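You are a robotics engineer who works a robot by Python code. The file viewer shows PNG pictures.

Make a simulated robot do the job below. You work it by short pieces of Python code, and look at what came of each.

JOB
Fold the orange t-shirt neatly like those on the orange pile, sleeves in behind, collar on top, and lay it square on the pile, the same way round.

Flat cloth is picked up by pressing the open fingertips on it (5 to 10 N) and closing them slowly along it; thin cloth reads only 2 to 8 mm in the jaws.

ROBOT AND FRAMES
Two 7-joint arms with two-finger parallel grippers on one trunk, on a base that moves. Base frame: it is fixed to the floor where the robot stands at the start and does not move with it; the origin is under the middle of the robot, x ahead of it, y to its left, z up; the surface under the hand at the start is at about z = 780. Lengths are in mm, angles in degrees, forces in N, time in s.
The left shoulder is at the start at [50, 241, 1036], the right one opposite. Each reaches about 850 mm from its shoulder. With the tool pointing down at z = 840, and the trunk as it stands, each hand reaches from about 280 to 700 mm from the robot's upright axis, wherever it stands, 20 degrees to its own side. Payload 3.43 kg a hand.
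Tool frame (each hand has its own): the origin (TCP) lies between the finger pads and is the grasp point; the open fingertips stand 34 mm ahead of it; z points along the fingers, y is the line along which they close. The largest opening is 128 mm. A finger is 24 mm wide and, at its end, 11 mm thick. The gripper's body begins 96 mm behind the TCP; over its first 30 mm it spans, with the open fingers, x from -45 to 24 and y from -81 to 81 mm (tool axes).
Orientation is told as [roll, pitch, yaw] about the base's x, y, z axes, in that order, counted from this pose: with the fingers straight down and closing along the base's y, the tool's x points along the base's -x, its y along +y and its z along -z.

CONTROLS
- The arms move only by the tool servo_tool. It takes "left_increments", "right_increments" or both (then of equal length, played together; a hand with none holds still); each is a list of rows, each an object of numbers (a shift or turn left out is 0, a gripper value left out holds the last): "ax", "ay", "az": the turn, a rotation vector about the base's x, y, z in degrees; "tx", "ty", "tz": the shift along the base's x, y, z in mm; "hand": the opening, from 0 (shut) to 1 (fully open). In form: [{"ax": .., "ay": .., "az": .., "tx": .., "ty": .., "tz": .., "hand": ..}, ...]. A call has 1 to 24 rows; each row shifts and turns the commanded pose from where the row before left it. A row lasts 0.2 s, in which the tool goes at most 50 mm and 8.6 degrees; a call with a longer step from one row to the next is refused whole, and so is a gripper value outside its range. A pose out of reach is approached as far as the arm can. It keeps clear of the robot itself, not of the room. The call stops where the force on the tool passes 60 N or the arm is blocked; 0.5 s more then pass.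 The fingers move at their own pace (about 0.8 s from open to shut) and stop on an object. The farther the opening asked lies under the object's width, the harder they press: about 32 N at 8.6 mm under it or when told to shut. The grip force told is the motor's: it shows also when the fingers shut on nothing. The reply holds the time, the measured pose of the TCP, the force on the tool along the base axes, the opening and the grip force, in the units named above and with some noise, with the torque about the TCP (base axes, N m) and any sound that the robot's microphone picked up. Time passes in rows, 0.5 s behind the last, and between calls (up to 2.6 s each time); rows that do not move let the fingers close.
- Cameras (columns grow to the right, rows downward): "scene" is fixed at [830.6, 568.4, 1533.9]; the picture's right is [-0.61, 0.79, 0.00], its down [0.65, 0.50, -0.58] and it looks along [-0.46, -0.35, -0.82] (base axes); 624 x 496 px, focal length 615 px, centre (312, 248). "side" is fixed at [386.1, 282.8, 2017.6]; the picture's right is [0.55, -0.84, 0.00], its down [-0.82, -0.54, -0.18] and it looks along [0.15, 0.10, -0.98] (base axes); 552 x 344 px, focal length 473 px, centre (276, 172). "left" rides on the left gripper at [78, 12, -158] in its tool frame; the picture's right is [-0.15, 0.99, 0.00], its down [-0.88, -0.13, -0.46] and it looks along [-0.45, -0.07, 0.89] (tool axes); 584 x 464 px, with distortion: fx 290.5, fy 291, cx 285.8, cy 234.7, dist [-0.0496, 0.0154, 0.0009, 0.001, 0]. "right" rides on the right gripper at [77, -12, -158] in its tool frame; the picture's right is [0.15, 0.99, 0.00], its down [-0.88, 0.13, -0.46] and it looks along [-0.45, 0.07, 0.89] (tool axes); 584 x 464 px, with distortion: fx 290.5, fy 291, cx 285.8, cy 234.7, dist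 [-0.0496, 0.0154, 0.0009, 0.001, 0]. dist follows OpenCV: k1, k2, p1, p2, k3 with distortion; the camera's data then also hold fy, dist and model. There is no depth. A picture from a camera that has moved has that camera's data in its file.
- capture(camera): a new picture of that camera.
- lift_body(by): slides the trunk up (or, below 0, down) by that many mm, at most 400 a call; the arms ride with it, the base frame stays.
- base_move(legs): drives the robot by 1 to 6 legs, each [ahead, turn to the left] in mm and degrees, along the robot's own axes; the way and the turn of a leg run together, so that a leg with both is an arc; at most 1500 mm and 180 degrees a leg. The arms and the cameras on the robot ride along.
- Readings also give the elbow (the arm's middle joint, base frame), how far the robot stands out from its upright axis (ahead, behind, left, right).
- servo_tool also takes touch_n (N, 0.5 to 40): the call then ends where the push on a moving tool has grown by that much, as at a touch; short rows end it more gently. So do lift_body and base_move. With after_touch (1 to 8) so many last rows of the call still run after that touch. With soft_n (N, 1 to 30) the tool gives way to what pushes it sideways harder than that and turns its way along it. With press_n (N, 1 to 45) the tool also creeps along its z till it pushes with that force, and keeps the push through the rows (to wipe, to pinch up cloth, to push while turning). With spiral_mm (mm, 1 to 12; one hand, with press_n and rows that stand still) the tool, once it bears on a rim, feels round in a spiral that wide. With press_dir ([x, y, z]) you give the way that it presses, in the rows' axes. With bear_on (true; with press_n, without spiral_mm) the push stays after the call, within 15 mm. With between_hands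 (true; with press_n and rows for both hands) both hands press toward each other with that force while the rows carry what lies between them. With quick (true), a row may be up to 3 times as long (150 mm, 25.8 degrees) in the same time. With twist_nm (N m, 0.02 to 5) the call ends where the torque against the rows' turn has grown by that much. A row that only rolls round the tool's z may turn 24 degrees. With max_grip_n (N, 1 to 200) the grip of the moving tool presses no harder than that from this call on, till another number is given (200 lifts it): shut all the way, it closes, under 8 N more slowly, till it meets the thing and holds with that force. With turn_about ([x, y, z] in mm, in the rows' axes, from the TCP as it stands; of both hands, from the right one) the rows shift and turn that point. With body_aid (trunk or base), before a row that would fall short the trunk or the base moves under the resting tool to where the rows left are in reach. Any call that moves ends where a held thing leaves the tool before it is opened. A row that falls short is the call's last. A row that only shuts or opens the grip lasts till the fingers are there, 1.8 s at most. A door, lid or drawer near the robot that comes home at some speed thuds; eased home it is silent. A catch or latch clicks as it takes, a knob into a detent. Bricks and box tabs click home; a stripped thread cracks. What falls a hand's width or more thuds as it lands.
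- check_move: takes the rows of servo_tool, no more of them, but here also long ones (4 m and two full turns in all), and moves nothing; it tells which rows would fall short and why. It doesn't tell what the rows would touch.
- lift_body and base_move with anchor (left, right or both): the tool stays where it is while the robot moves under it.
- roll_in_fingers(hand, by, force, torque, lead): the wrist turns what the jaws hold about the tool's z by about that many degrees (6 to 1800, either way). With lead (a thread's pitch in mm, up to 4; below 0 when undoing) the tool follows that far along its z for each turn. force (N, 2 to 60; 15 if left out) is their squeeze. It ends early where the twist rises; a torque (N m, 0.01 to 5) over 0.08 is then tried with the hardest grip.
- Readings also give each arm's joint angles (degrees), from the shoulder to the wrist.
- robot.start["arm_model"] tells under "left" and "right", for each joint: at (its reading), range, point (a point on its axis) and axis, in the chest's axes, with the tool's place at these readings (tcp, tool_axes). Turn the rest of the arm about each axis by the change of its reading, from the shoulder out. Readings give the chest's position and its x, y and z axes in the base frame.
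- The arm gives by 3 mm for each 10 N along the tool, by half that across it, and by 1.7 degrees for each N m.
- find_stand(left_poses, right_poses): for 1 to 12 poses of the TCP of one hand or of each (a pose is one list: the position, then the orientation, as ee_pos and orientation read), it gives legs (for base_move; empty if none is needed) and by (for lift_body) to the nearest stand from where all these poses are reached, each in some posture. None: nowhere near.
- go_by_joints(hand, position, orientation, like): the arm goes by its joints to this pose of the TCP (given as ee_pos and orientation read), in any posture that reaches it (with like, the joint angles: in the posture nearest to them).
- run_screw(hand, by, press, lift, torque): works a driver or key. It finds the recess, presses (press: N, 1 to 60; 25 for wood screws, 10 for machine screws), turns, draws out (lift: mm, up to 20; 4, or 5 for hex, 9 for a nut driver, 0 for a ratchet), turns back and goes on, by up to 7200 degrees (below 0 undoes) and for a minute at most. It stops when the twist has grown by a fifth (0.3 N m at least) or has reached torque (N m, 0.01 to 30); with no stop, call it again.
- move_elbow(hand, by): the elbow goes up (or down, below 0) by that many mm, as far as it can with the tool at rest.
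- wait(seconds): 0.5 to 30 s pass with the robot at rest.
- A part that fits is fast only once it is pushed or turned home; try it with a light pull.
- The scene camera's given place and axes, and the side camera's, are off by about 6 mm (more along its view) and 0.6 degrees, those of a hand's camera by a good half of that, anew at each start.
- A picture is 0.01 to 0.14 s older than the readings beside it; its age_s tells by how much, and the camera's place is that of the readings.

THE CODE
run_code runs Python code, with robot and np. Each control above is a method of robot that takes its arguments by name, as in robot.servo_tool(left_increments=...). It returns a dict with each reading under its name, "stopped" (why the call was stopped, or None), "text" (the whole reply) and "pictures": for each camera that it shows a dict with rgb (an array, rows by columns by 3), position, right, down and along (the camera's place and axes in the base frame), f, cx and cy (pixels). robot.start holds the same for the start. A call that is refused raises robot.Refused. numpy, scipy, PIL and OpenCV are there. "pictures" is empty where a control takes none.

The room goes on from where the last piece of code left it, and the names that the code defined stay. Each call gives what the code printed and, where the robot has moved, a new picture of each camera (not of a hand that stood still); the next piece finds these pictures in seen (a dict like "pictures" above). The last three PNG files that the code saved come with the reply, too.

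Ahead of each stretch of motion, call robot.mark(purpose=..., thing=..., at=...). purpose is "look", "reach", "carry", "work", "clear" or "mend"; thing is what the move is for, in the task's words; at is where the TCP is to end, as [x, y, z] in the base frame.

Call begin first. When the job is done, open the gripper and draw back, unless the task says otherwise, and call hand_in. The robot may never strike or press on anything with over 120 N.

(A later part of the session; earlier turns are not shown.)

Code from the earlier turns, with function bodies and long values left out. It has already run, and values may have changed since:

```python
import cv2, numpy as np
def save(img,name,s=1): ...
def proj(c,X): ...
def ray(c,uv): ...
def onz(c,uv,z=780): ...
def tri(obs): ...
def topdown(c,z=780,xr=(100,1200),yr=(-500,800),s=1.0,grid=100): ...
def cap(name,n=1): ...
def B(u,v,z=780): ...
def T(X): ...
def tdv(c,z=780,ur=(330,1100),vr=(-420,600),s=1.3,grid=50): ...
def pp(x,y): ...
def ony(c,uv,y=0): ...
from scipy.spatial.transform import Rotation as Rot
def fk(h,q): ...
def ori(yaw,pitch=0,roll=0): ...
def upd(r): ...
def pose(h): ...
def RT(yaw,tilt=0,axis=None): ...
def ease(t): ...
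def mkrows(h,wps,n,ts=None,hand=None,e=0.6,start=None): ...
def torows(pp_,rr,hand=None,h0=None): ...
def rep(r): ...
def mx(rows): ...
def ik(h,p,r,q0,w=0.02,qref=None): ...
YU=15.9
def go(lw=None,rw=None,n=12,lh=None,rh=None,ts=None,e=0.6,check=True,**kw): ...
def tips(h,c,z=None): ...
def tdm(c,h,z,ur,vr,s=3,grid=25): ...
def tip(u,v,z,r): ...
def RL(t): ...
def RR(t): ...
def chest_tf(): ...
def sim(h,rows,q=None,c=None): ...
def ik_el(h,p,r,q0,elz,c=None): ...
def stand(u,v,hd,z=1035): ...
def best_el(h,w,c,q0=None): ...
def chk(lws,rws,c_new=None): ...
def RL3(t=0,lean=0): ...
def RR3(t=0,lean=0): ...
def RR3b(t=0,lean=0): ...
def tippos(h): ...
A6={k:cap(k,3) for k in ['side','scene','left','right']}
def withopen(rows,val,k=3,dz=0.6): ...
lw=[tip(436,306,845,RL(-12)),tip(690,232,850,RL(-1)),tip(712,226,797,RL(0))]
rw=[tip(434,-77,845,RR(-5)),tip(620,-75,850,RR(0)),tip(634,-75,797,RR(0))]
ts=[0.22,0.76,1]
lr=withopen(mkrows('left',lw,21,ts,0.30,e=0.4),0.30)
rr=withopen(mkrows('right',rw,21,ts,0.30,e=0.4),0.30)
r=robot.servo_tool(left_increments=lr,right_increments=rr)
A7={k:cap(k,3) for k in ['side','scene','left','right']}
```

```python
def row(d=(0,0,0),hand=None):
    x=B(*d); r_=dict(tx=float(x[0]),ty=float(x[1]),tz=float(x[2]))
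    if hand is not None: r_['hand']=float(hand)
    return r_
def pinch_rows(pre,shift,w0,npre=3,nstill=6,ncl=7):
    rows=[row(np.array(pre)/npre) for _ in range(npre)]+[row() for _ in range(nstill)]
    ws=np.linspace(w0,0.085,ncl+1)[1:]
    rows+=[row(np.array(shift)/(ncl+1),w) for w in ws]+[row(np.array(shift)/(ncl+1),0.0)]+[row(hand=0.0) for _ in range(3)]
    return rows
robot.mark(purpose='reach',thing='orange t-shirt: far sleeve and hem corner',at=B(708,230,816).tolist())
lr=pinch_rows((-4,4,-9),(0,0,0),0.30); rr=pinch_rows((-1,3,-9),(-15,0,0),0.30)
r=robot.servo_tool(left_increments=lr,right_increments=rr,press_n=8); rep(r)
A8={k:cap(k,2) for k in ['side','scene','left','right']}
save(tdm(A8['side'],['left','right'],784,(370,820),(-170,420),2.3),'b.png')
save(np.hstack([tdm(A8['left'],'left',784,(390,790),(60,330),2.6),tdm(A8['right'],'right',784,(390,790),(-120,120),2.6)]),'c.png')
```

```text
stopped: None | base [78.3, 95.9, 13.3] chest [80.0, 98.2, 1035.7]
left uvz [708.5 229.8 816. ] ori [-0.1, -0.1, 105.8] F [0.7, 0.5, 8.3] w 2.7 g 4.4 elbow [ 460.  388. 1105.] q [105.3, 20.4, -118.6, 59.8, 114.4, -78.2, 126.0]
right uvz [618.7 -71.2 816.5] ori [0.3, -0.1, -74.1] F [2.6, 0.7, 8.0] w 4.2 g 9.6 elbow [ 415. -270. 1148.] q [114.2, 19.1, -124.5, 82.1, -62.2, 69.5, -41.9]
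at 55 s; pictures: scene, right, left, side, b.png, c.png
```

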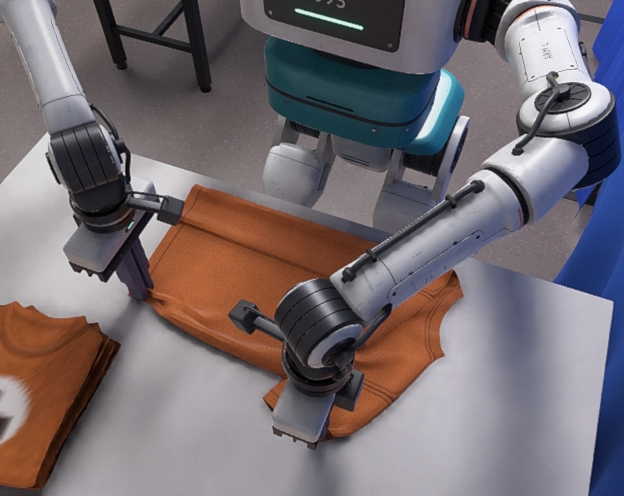

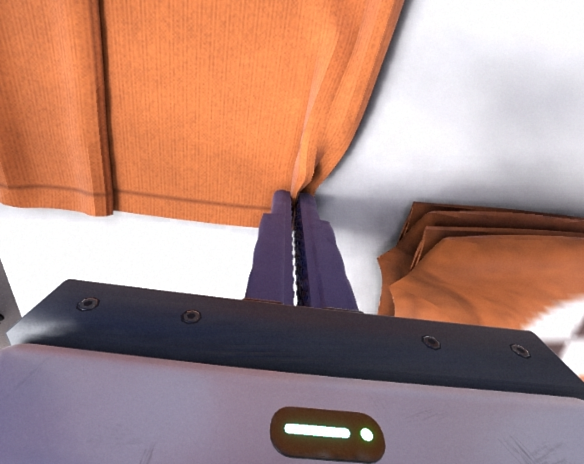

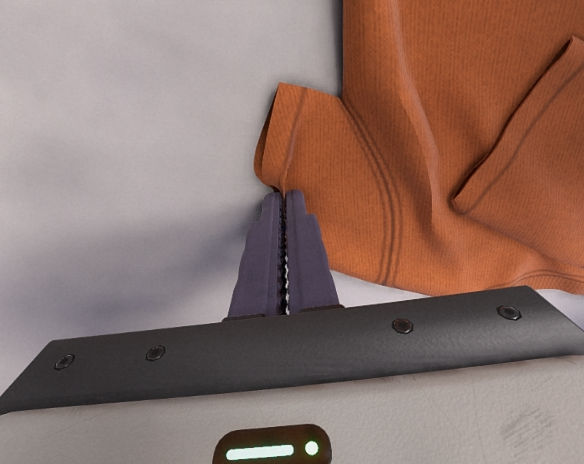

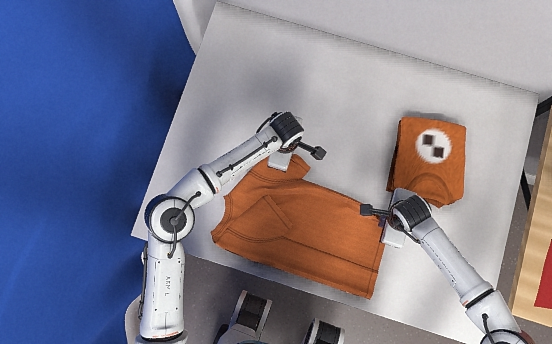

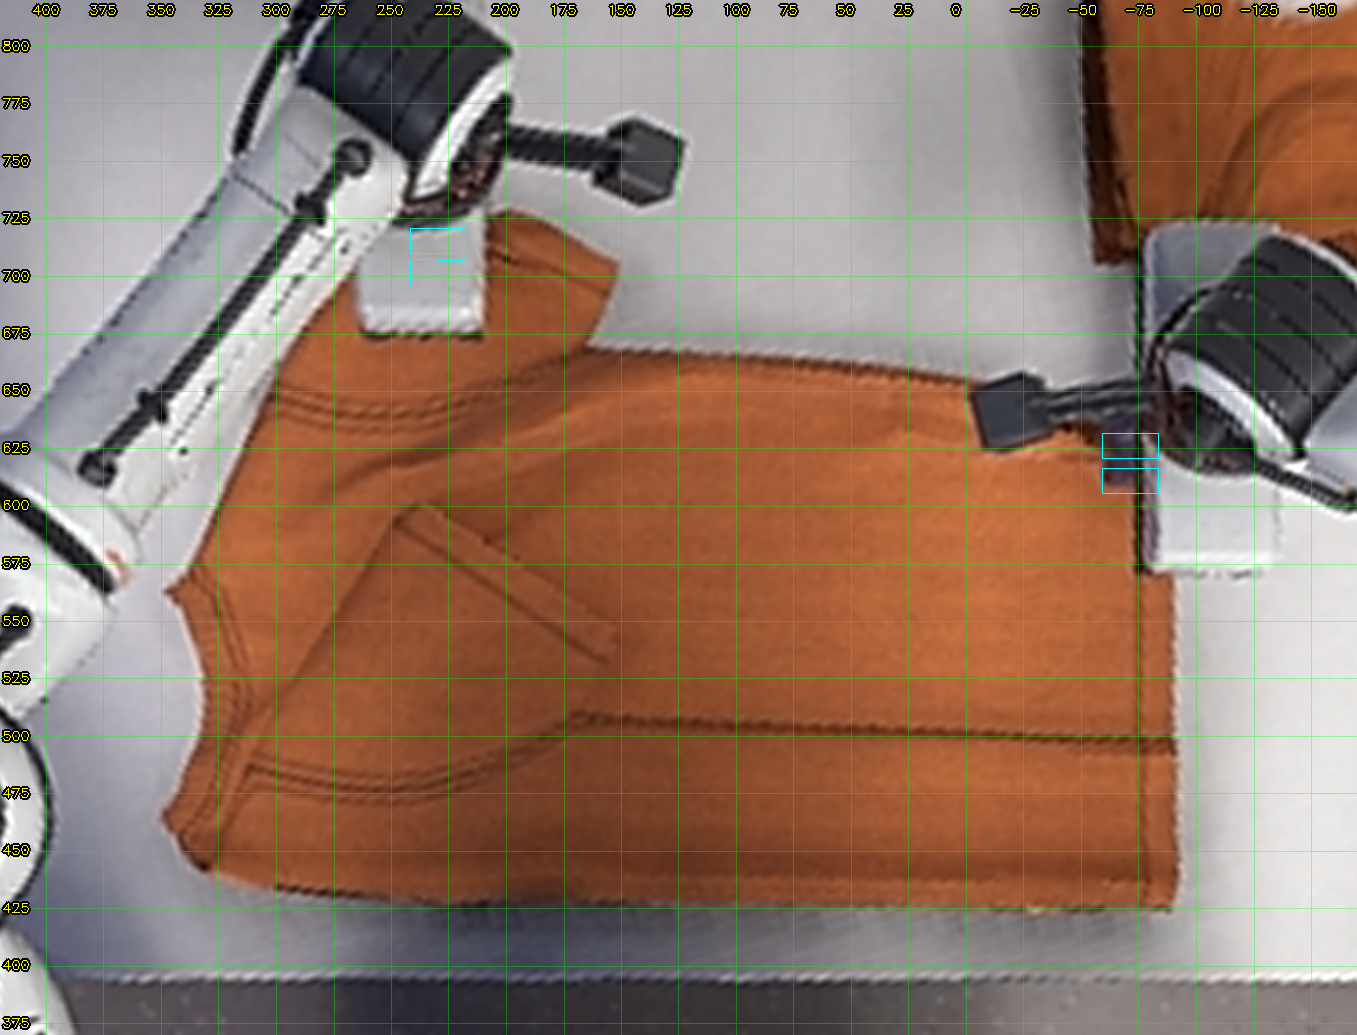

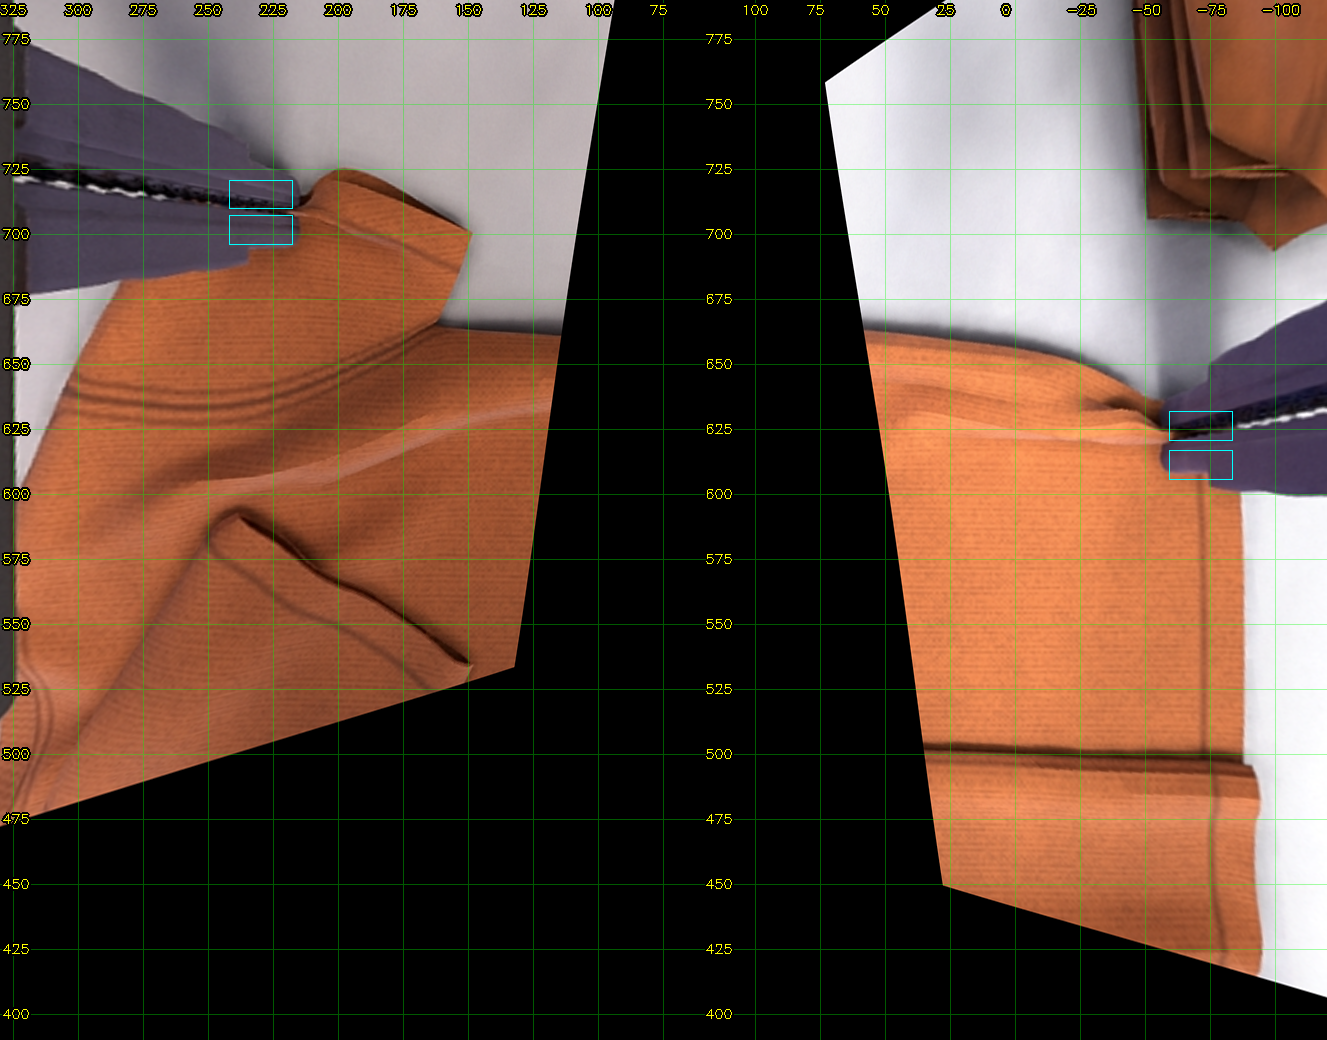

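```python
def arc_rows(h,fn,n,e=0.5,hand=None):
    t=np.linspace(0,1,n+1); t=(1-e)*t+e*ease(t)
    ws=[fn(x) for x in t]; p0,r0=pose(h)
    ps=np.array([p0]+[w[0] for w in ws[1:]]); rs=Rot.concatenate([r0]+[w[1] for w in ws[1:]])
    return torows(ps,rs,hand)
def fl(t):
    a=np.pi*t; return tip(604.5+104*np.cos(a),230,782+15*t+92*np.sin(a),RL(12*t))
def fr(t):
    a=np.pi*t; return tip(590+28.7*np.cos(a),-71.5,782.5+13*t+36*np.sin(a),RR(35*t))
robot.mark(purpose='work',thing='orange t-shirt: fold the second side and sleeve in',at=fl(1)[0].tolist())
lr=arc_rows('left',fl,20); rr=arc_rows('right',fr,20)
t=robot.check_move(left_increments=lr,right_increments=rr)['text']; print(mx(lr),t)
print([x[2].round() for x in sim('left',lr)[-1:]])
if 'every row is in reach' in t:
    r=robot.servo_tool(left_increments=lr,right_increments=rr); rep(r)
    A9={k:cap(k,2) for k in ['side','scene','left','right']}
    save(tdm(A9['scene'],['left','right'],788,(370,720),(-170,420),2.3),'a.png')
    save(tdm(A9['side'],['left','right'],788,(370,720),(-170,420),2.3),'b.png')
    save(A9['scene']['rgb'][170:430,100:490],'c.png',3.5)
```

```text
(np.float64(20.86072390035648), np.float64(0.7485000000000007)) every row is in reach
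[array([ 355.,  463., 1230.])]
stopped: None | base [78.3, 95.9, 13.3] chest [80.8, 98.7, 1034.6]
left uvz [492.8 229.9 825.4] ori [-11.7, 0.0, 106.2] F [0.0, 0.5, -0.2] w 2.7 g 5.0 elbow [ 356.  454. 1235.] q [141.2, 31.6, -142.3, 130.7, 101.1, -49.3, 172.3]
right uvz [540.2 -72.2 819.3] ori [34.7, 0.0, -73.9] F [-0.1, -0.5, 1.2] w 4.2 g 9.4 elbow [ 375. -330. 1166.] q [121.3, 31.3, -126.8, 132.7, -121.1, 63.3, 17.1]
at 59 s; pictures: scene, right, left, side, a.png, b.png, c.png
```

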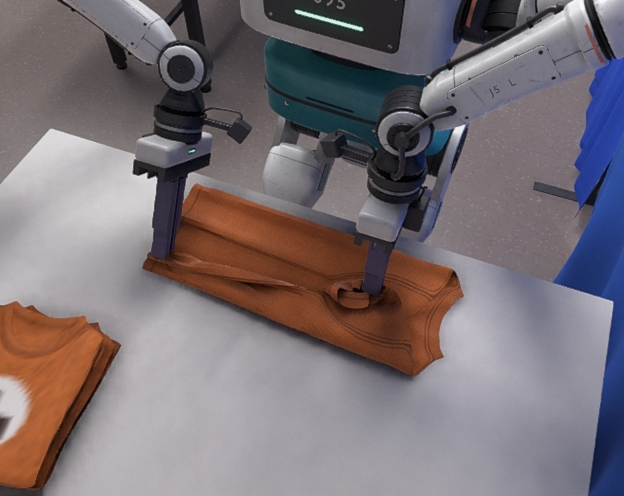

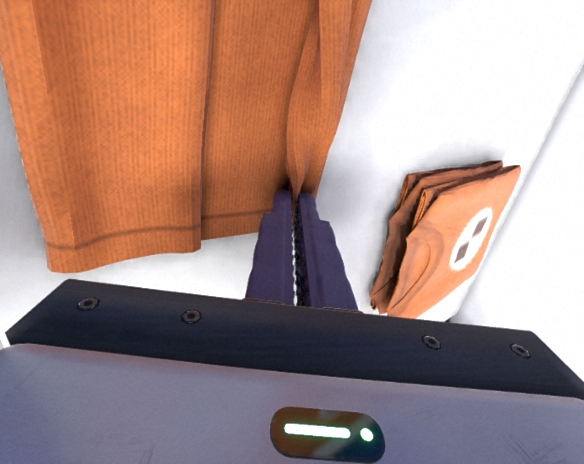

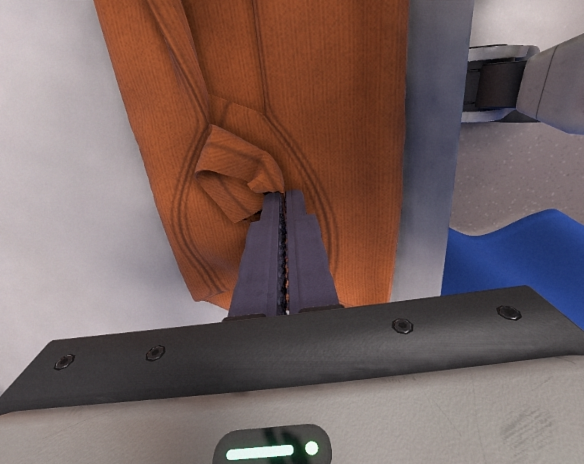

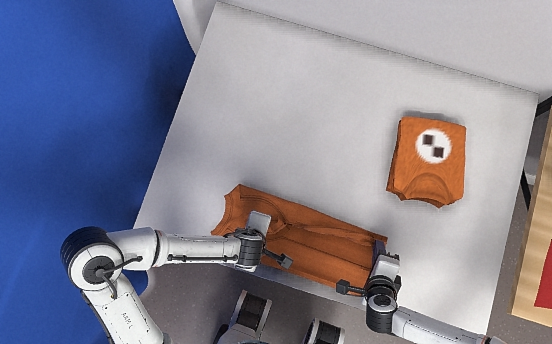

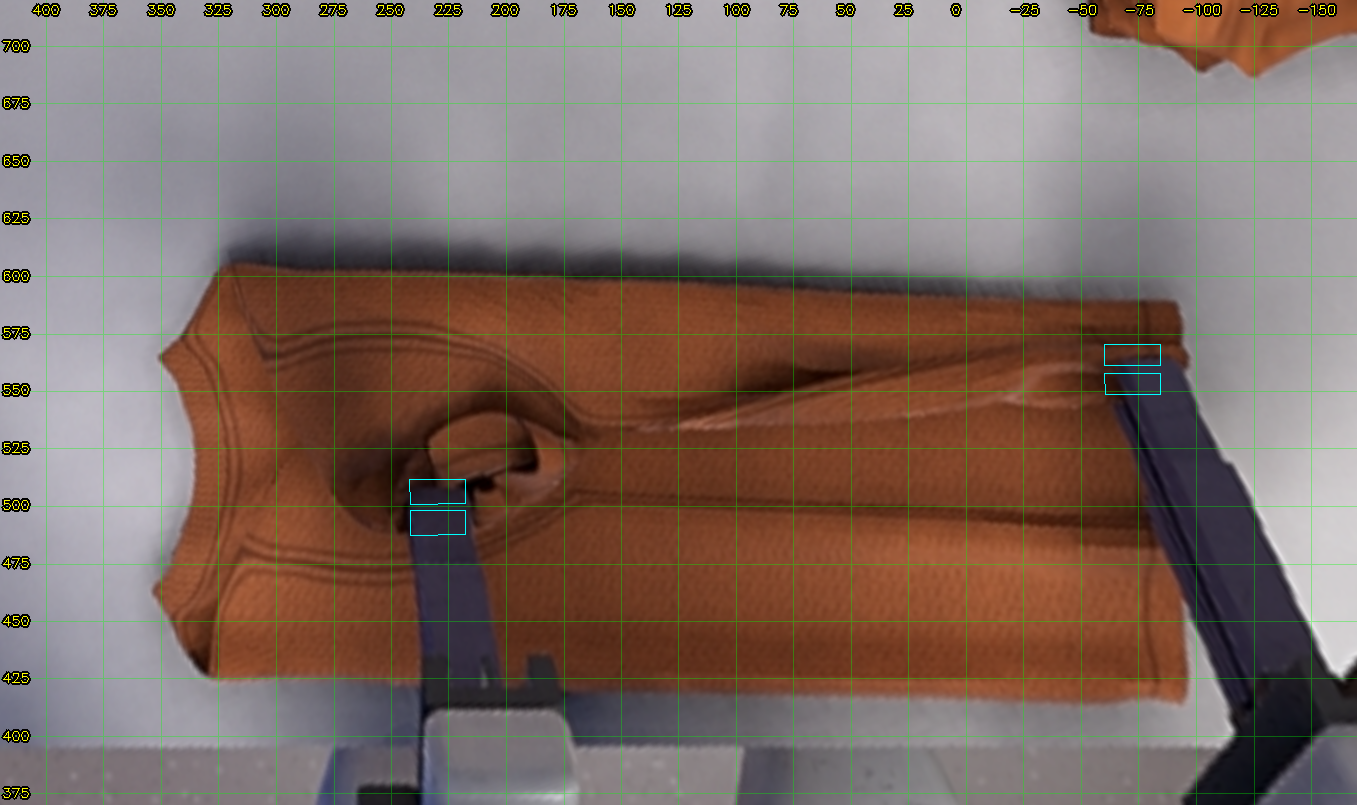

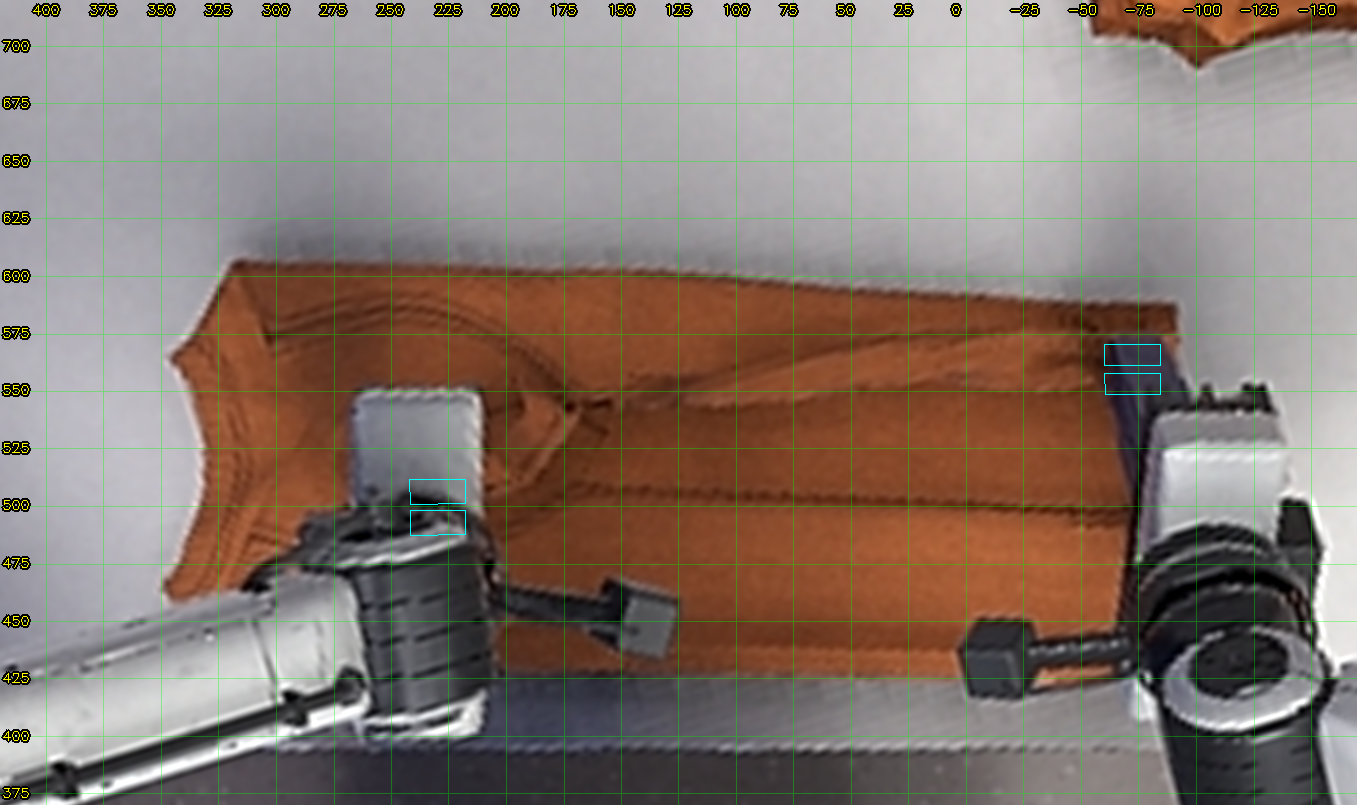

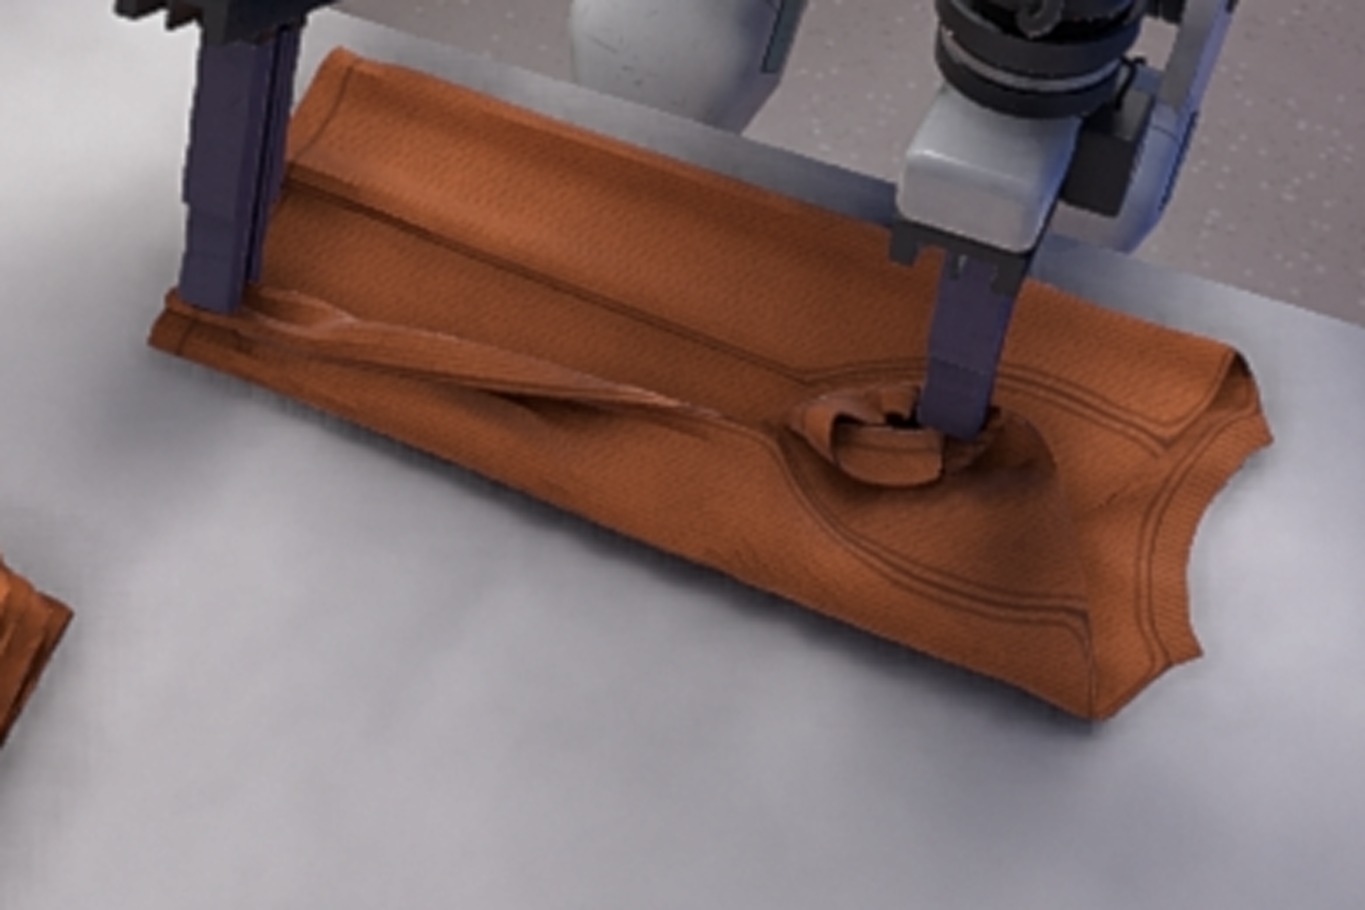

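```python
print(tippos('left'),tippos('right'))
robot.mark(purpose='clear',thing='orange t-shirt: second side fold',at=tip(440,222,860,RL(-8))[0].tolist())
lw=[tip(499,230,796,RL(11)),tip(495,230,801,RL(9)),tip(455,229,811,RL(-1)),tip(440,215,865,RL(-8))]
rw=[tip(559,-72,797,RR(34)),tip(555,-72,803,RR(32)),tip(520,-72,811,RR(22)),tip(520,-72,865,RR(10))]
ts=[0.14,0.3,0.68,1]
r=go(lw,rw,n=16,lh=0.22,rh=0.2,ts=ts,e=0.0)
A10={k:cap(k,2) for k in ['side','scene','left','right']}
save(tdm(A10['scene'],['left','right'],788,(370,720),(-170,420),2.3),'a.png')
save(tdm(A10['side'],['left','right'],788,(370,720),(-170,420),2.3),'b.png')
save(A10['scene']['rgb'][170:430,100:490],'c.png',3.5)
```

```text
[499.72722953 229.9149422  792.10642444] [559.52827278 -72.18195052 791.3471026 ]
[array([14.8,  1.6]), array([15.2,  2.3])]
stopped: None | base [78.3, 95.9, 13.3] chest [81.0, 98.6, 1034.5]
left uvz [444.5 215.  898.9] ori [7.9, 0.0, 105.8] F [-0.2, 0.0, -0.9] w 28.9 g 0.0 elbow [ 361.  483. 1206.] q [135.1, 38.8, -122.0, 120.1, 127.4, -76.8, 158.0]
right uvz [514.7 -72.2 898.3] ori [9.8, 0.1, -74.3] F [-0.8, 0.3, -2.2] w 25.8 g 0.2 elbow [ 350. -339. 1195.] q [128.6, 33.7, -115.5, 115.6, -71.3, 72.3, -19.0]
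at 63 s; pictures: scene, right, left, side, a.png, b.png, c.png
```

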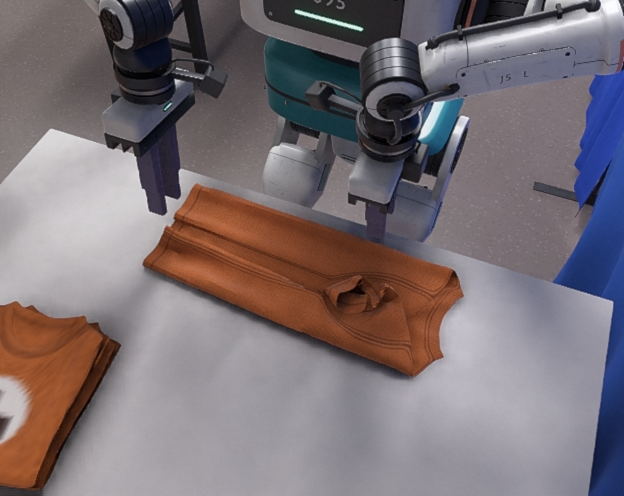

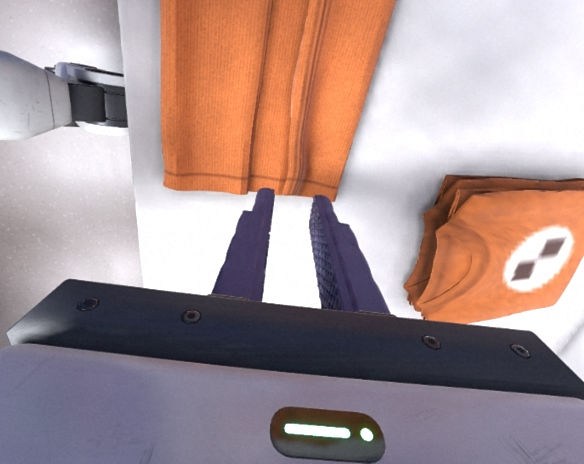

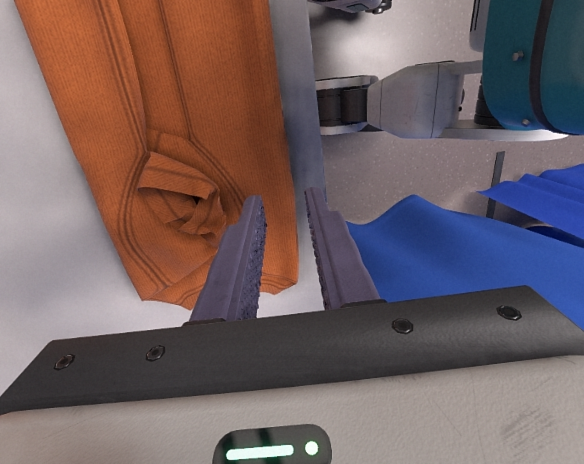

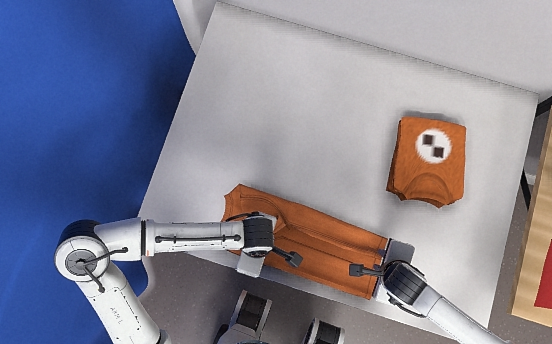

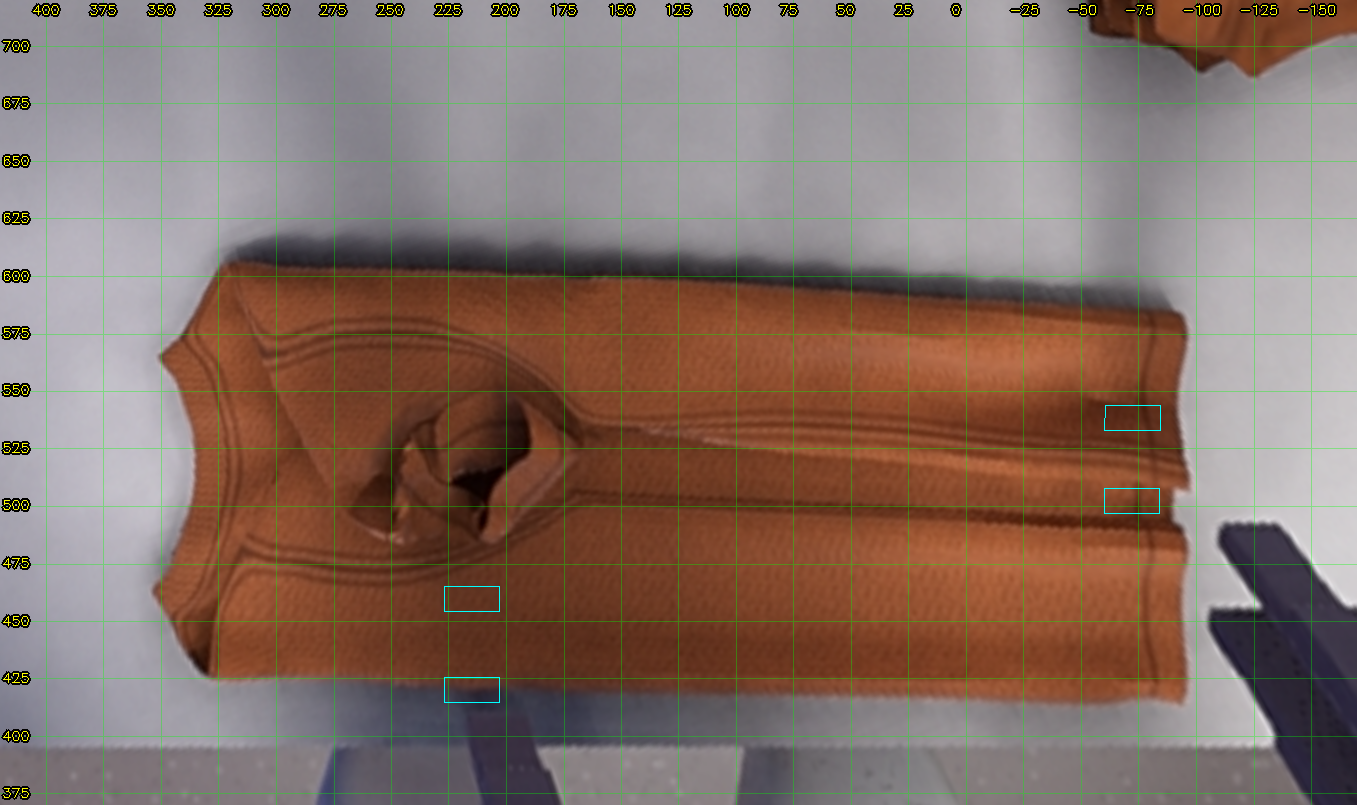

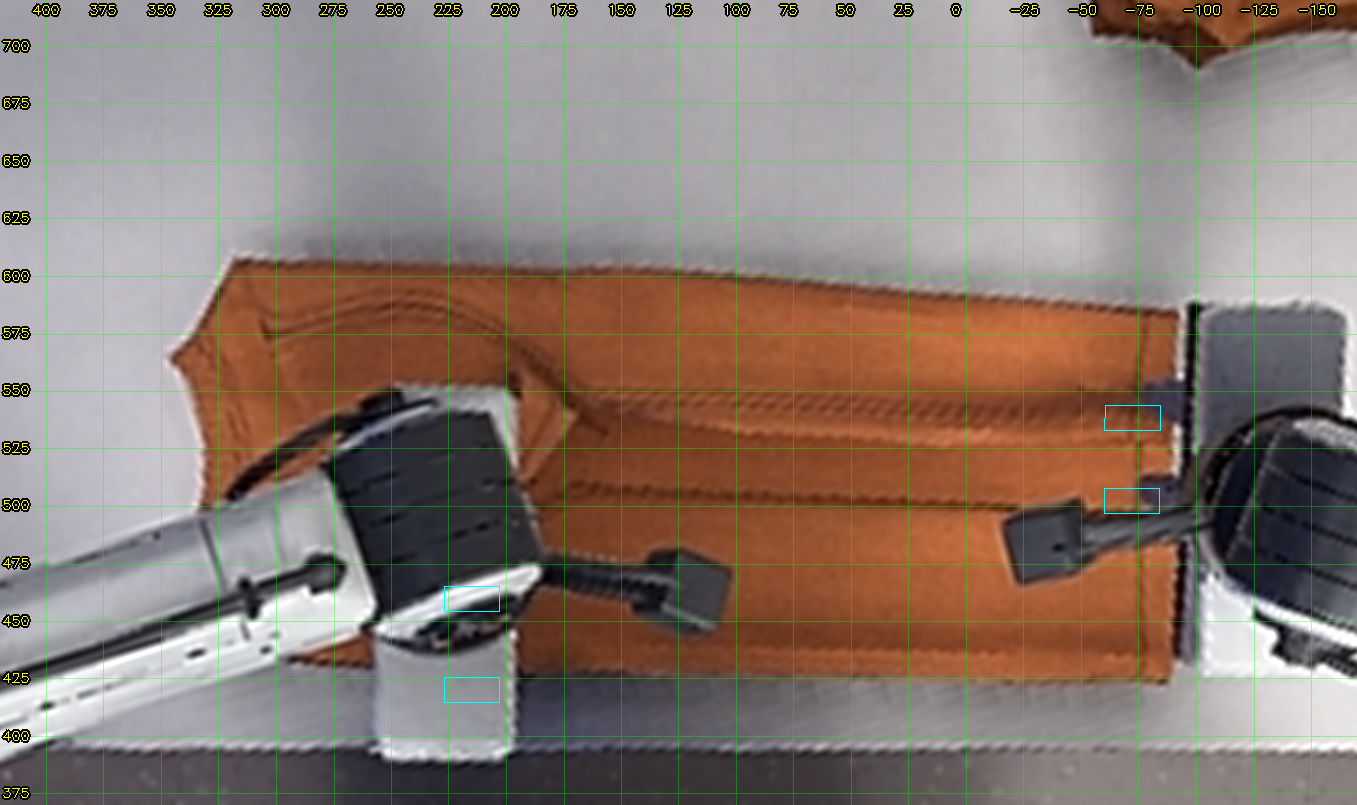

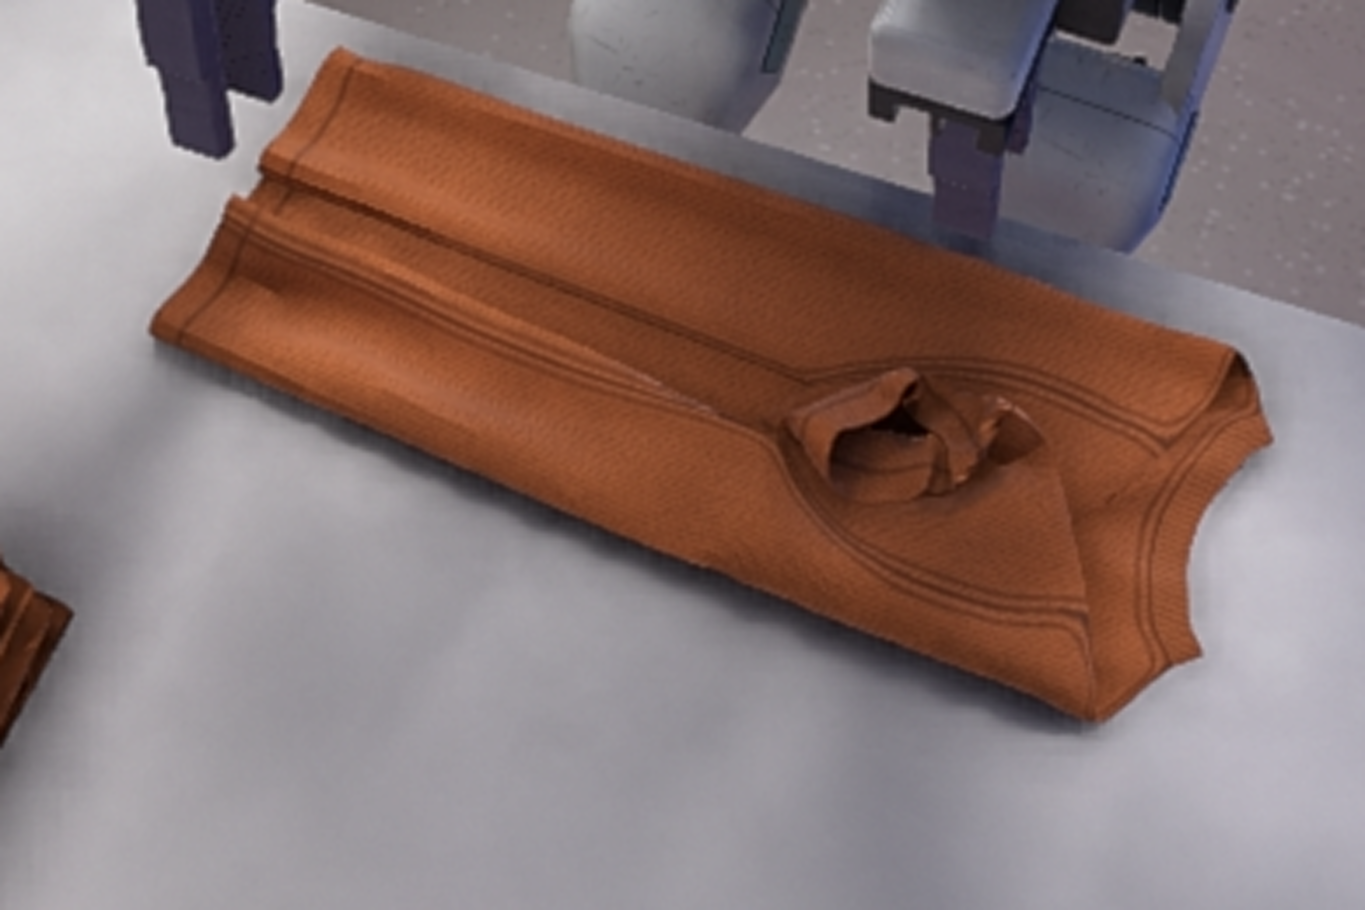

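```python
A10={k:cap(k,5) for k in ['scene','left','right']}
save(A10['left']['rgb'][110:290,90:270],'a.png',6)
save(A10['scene']['rgb'][255:335,310:420],'b.png',10)
save(np.hstack([tdv(A10['scene'],800,(440,610),(140,310),4,10),tdv(A10['left'],800,(440,610),(140,310),4,10)]),'c.png')
```

```text
at 63 s; pictures: a.png, b.png, c.png
```

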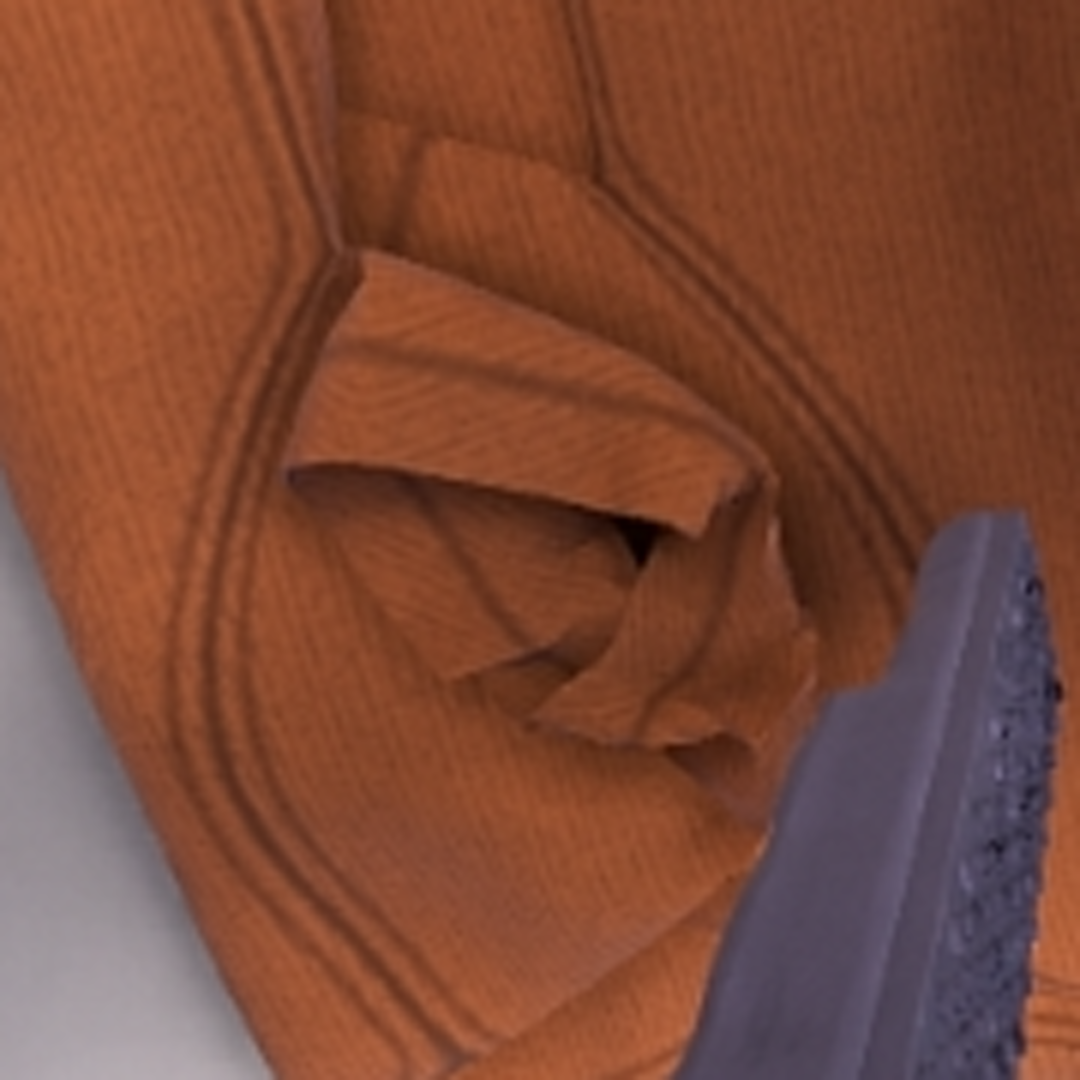

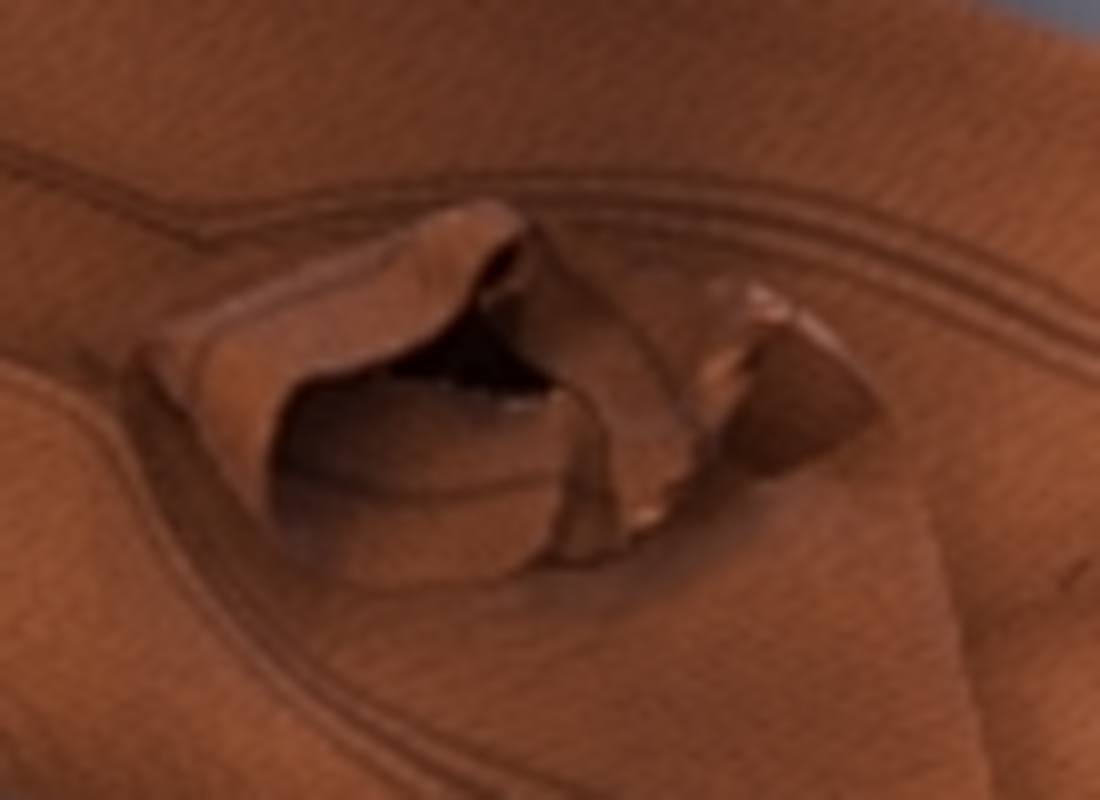

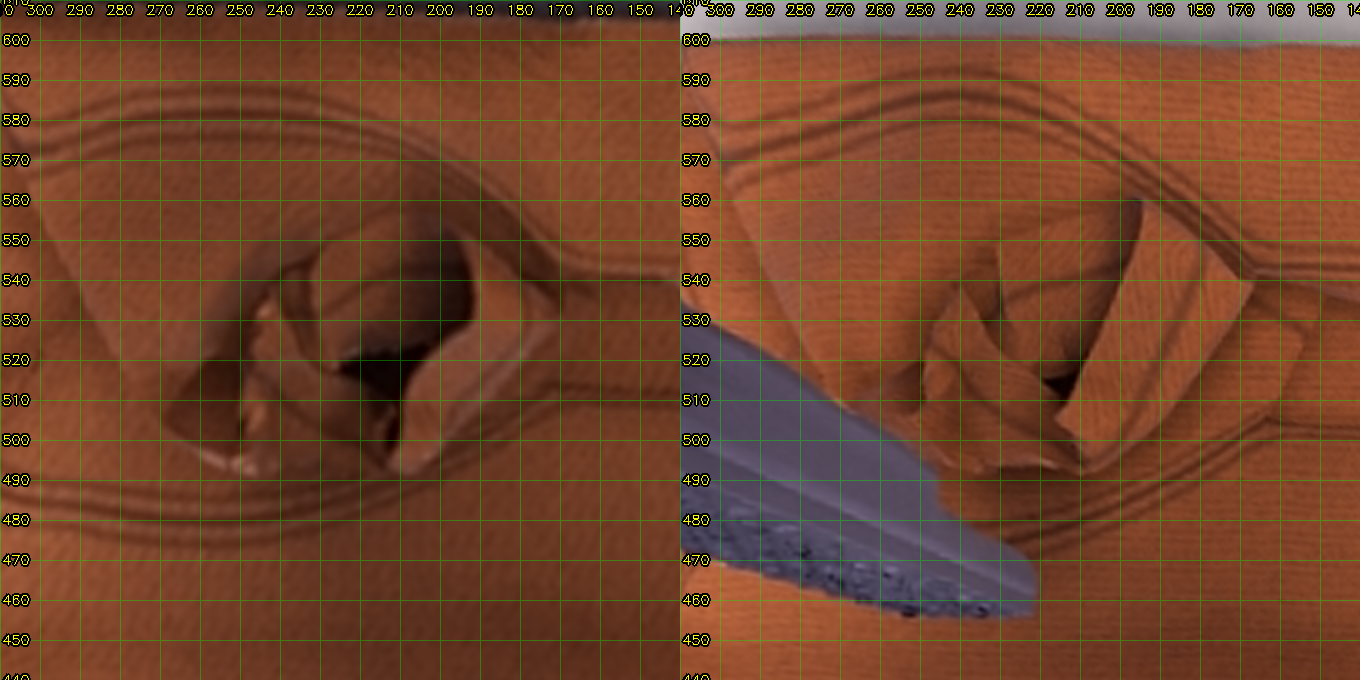

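```python
robot.mark(purpose='mend',thing='orange t-shirt: turned-back cuff',at=tip(576,217,812,RL3())[0].tolist())
lw=[tip(555,217,850,RT(YU+12)),tip(576,217,812,RL3())]
rw=[tip(560,-64,862,RT(YU-168)),tip(566,-60,840,RR3())]
r=go(lw,rw,n=16,lh=0.26,rh=0.33,ts=[0.75,1],e=0.3)
A11={k:cap(k,3) for k in ['scene','left','right']}
save(tdm(A11['left'],'left',800,(420,620),(130,310),5,10),'a.png')
save(tdm(A11['right'],'right',788,(390,640),(-130,120),4,10),'b.png')
```

```text
[array([11. ,  7.5]), array([6.3, 7.5])]
stopped: None | base [78.3, 95.9, 13.3] chest [81.0, 98.5, 1035.4]
left uvz [576.3 217.3 845.4] ori [0.2, 0.0, 15.9] F [0.4, -1.2, -0.5] w 33.8 g 0.2 elbow [ 416.  465. 1137.] q [114.5, 35.8, -114.0, 100.0, 108.1, -78.4, 61.0]
right uvz [566.1 -59.8 873. ] ori [0.2, -0.2, -164.1] F [0.0, 0.3, -0.4] w 42.2 g 0.1 elbow [ 383. -277. 1202.] q [126.5, 20.8, -126.2, 94.2, -55.4, 70.1, 53.1]
at 67 s; pictures: scene, right, left, side, a.png, b.png
```

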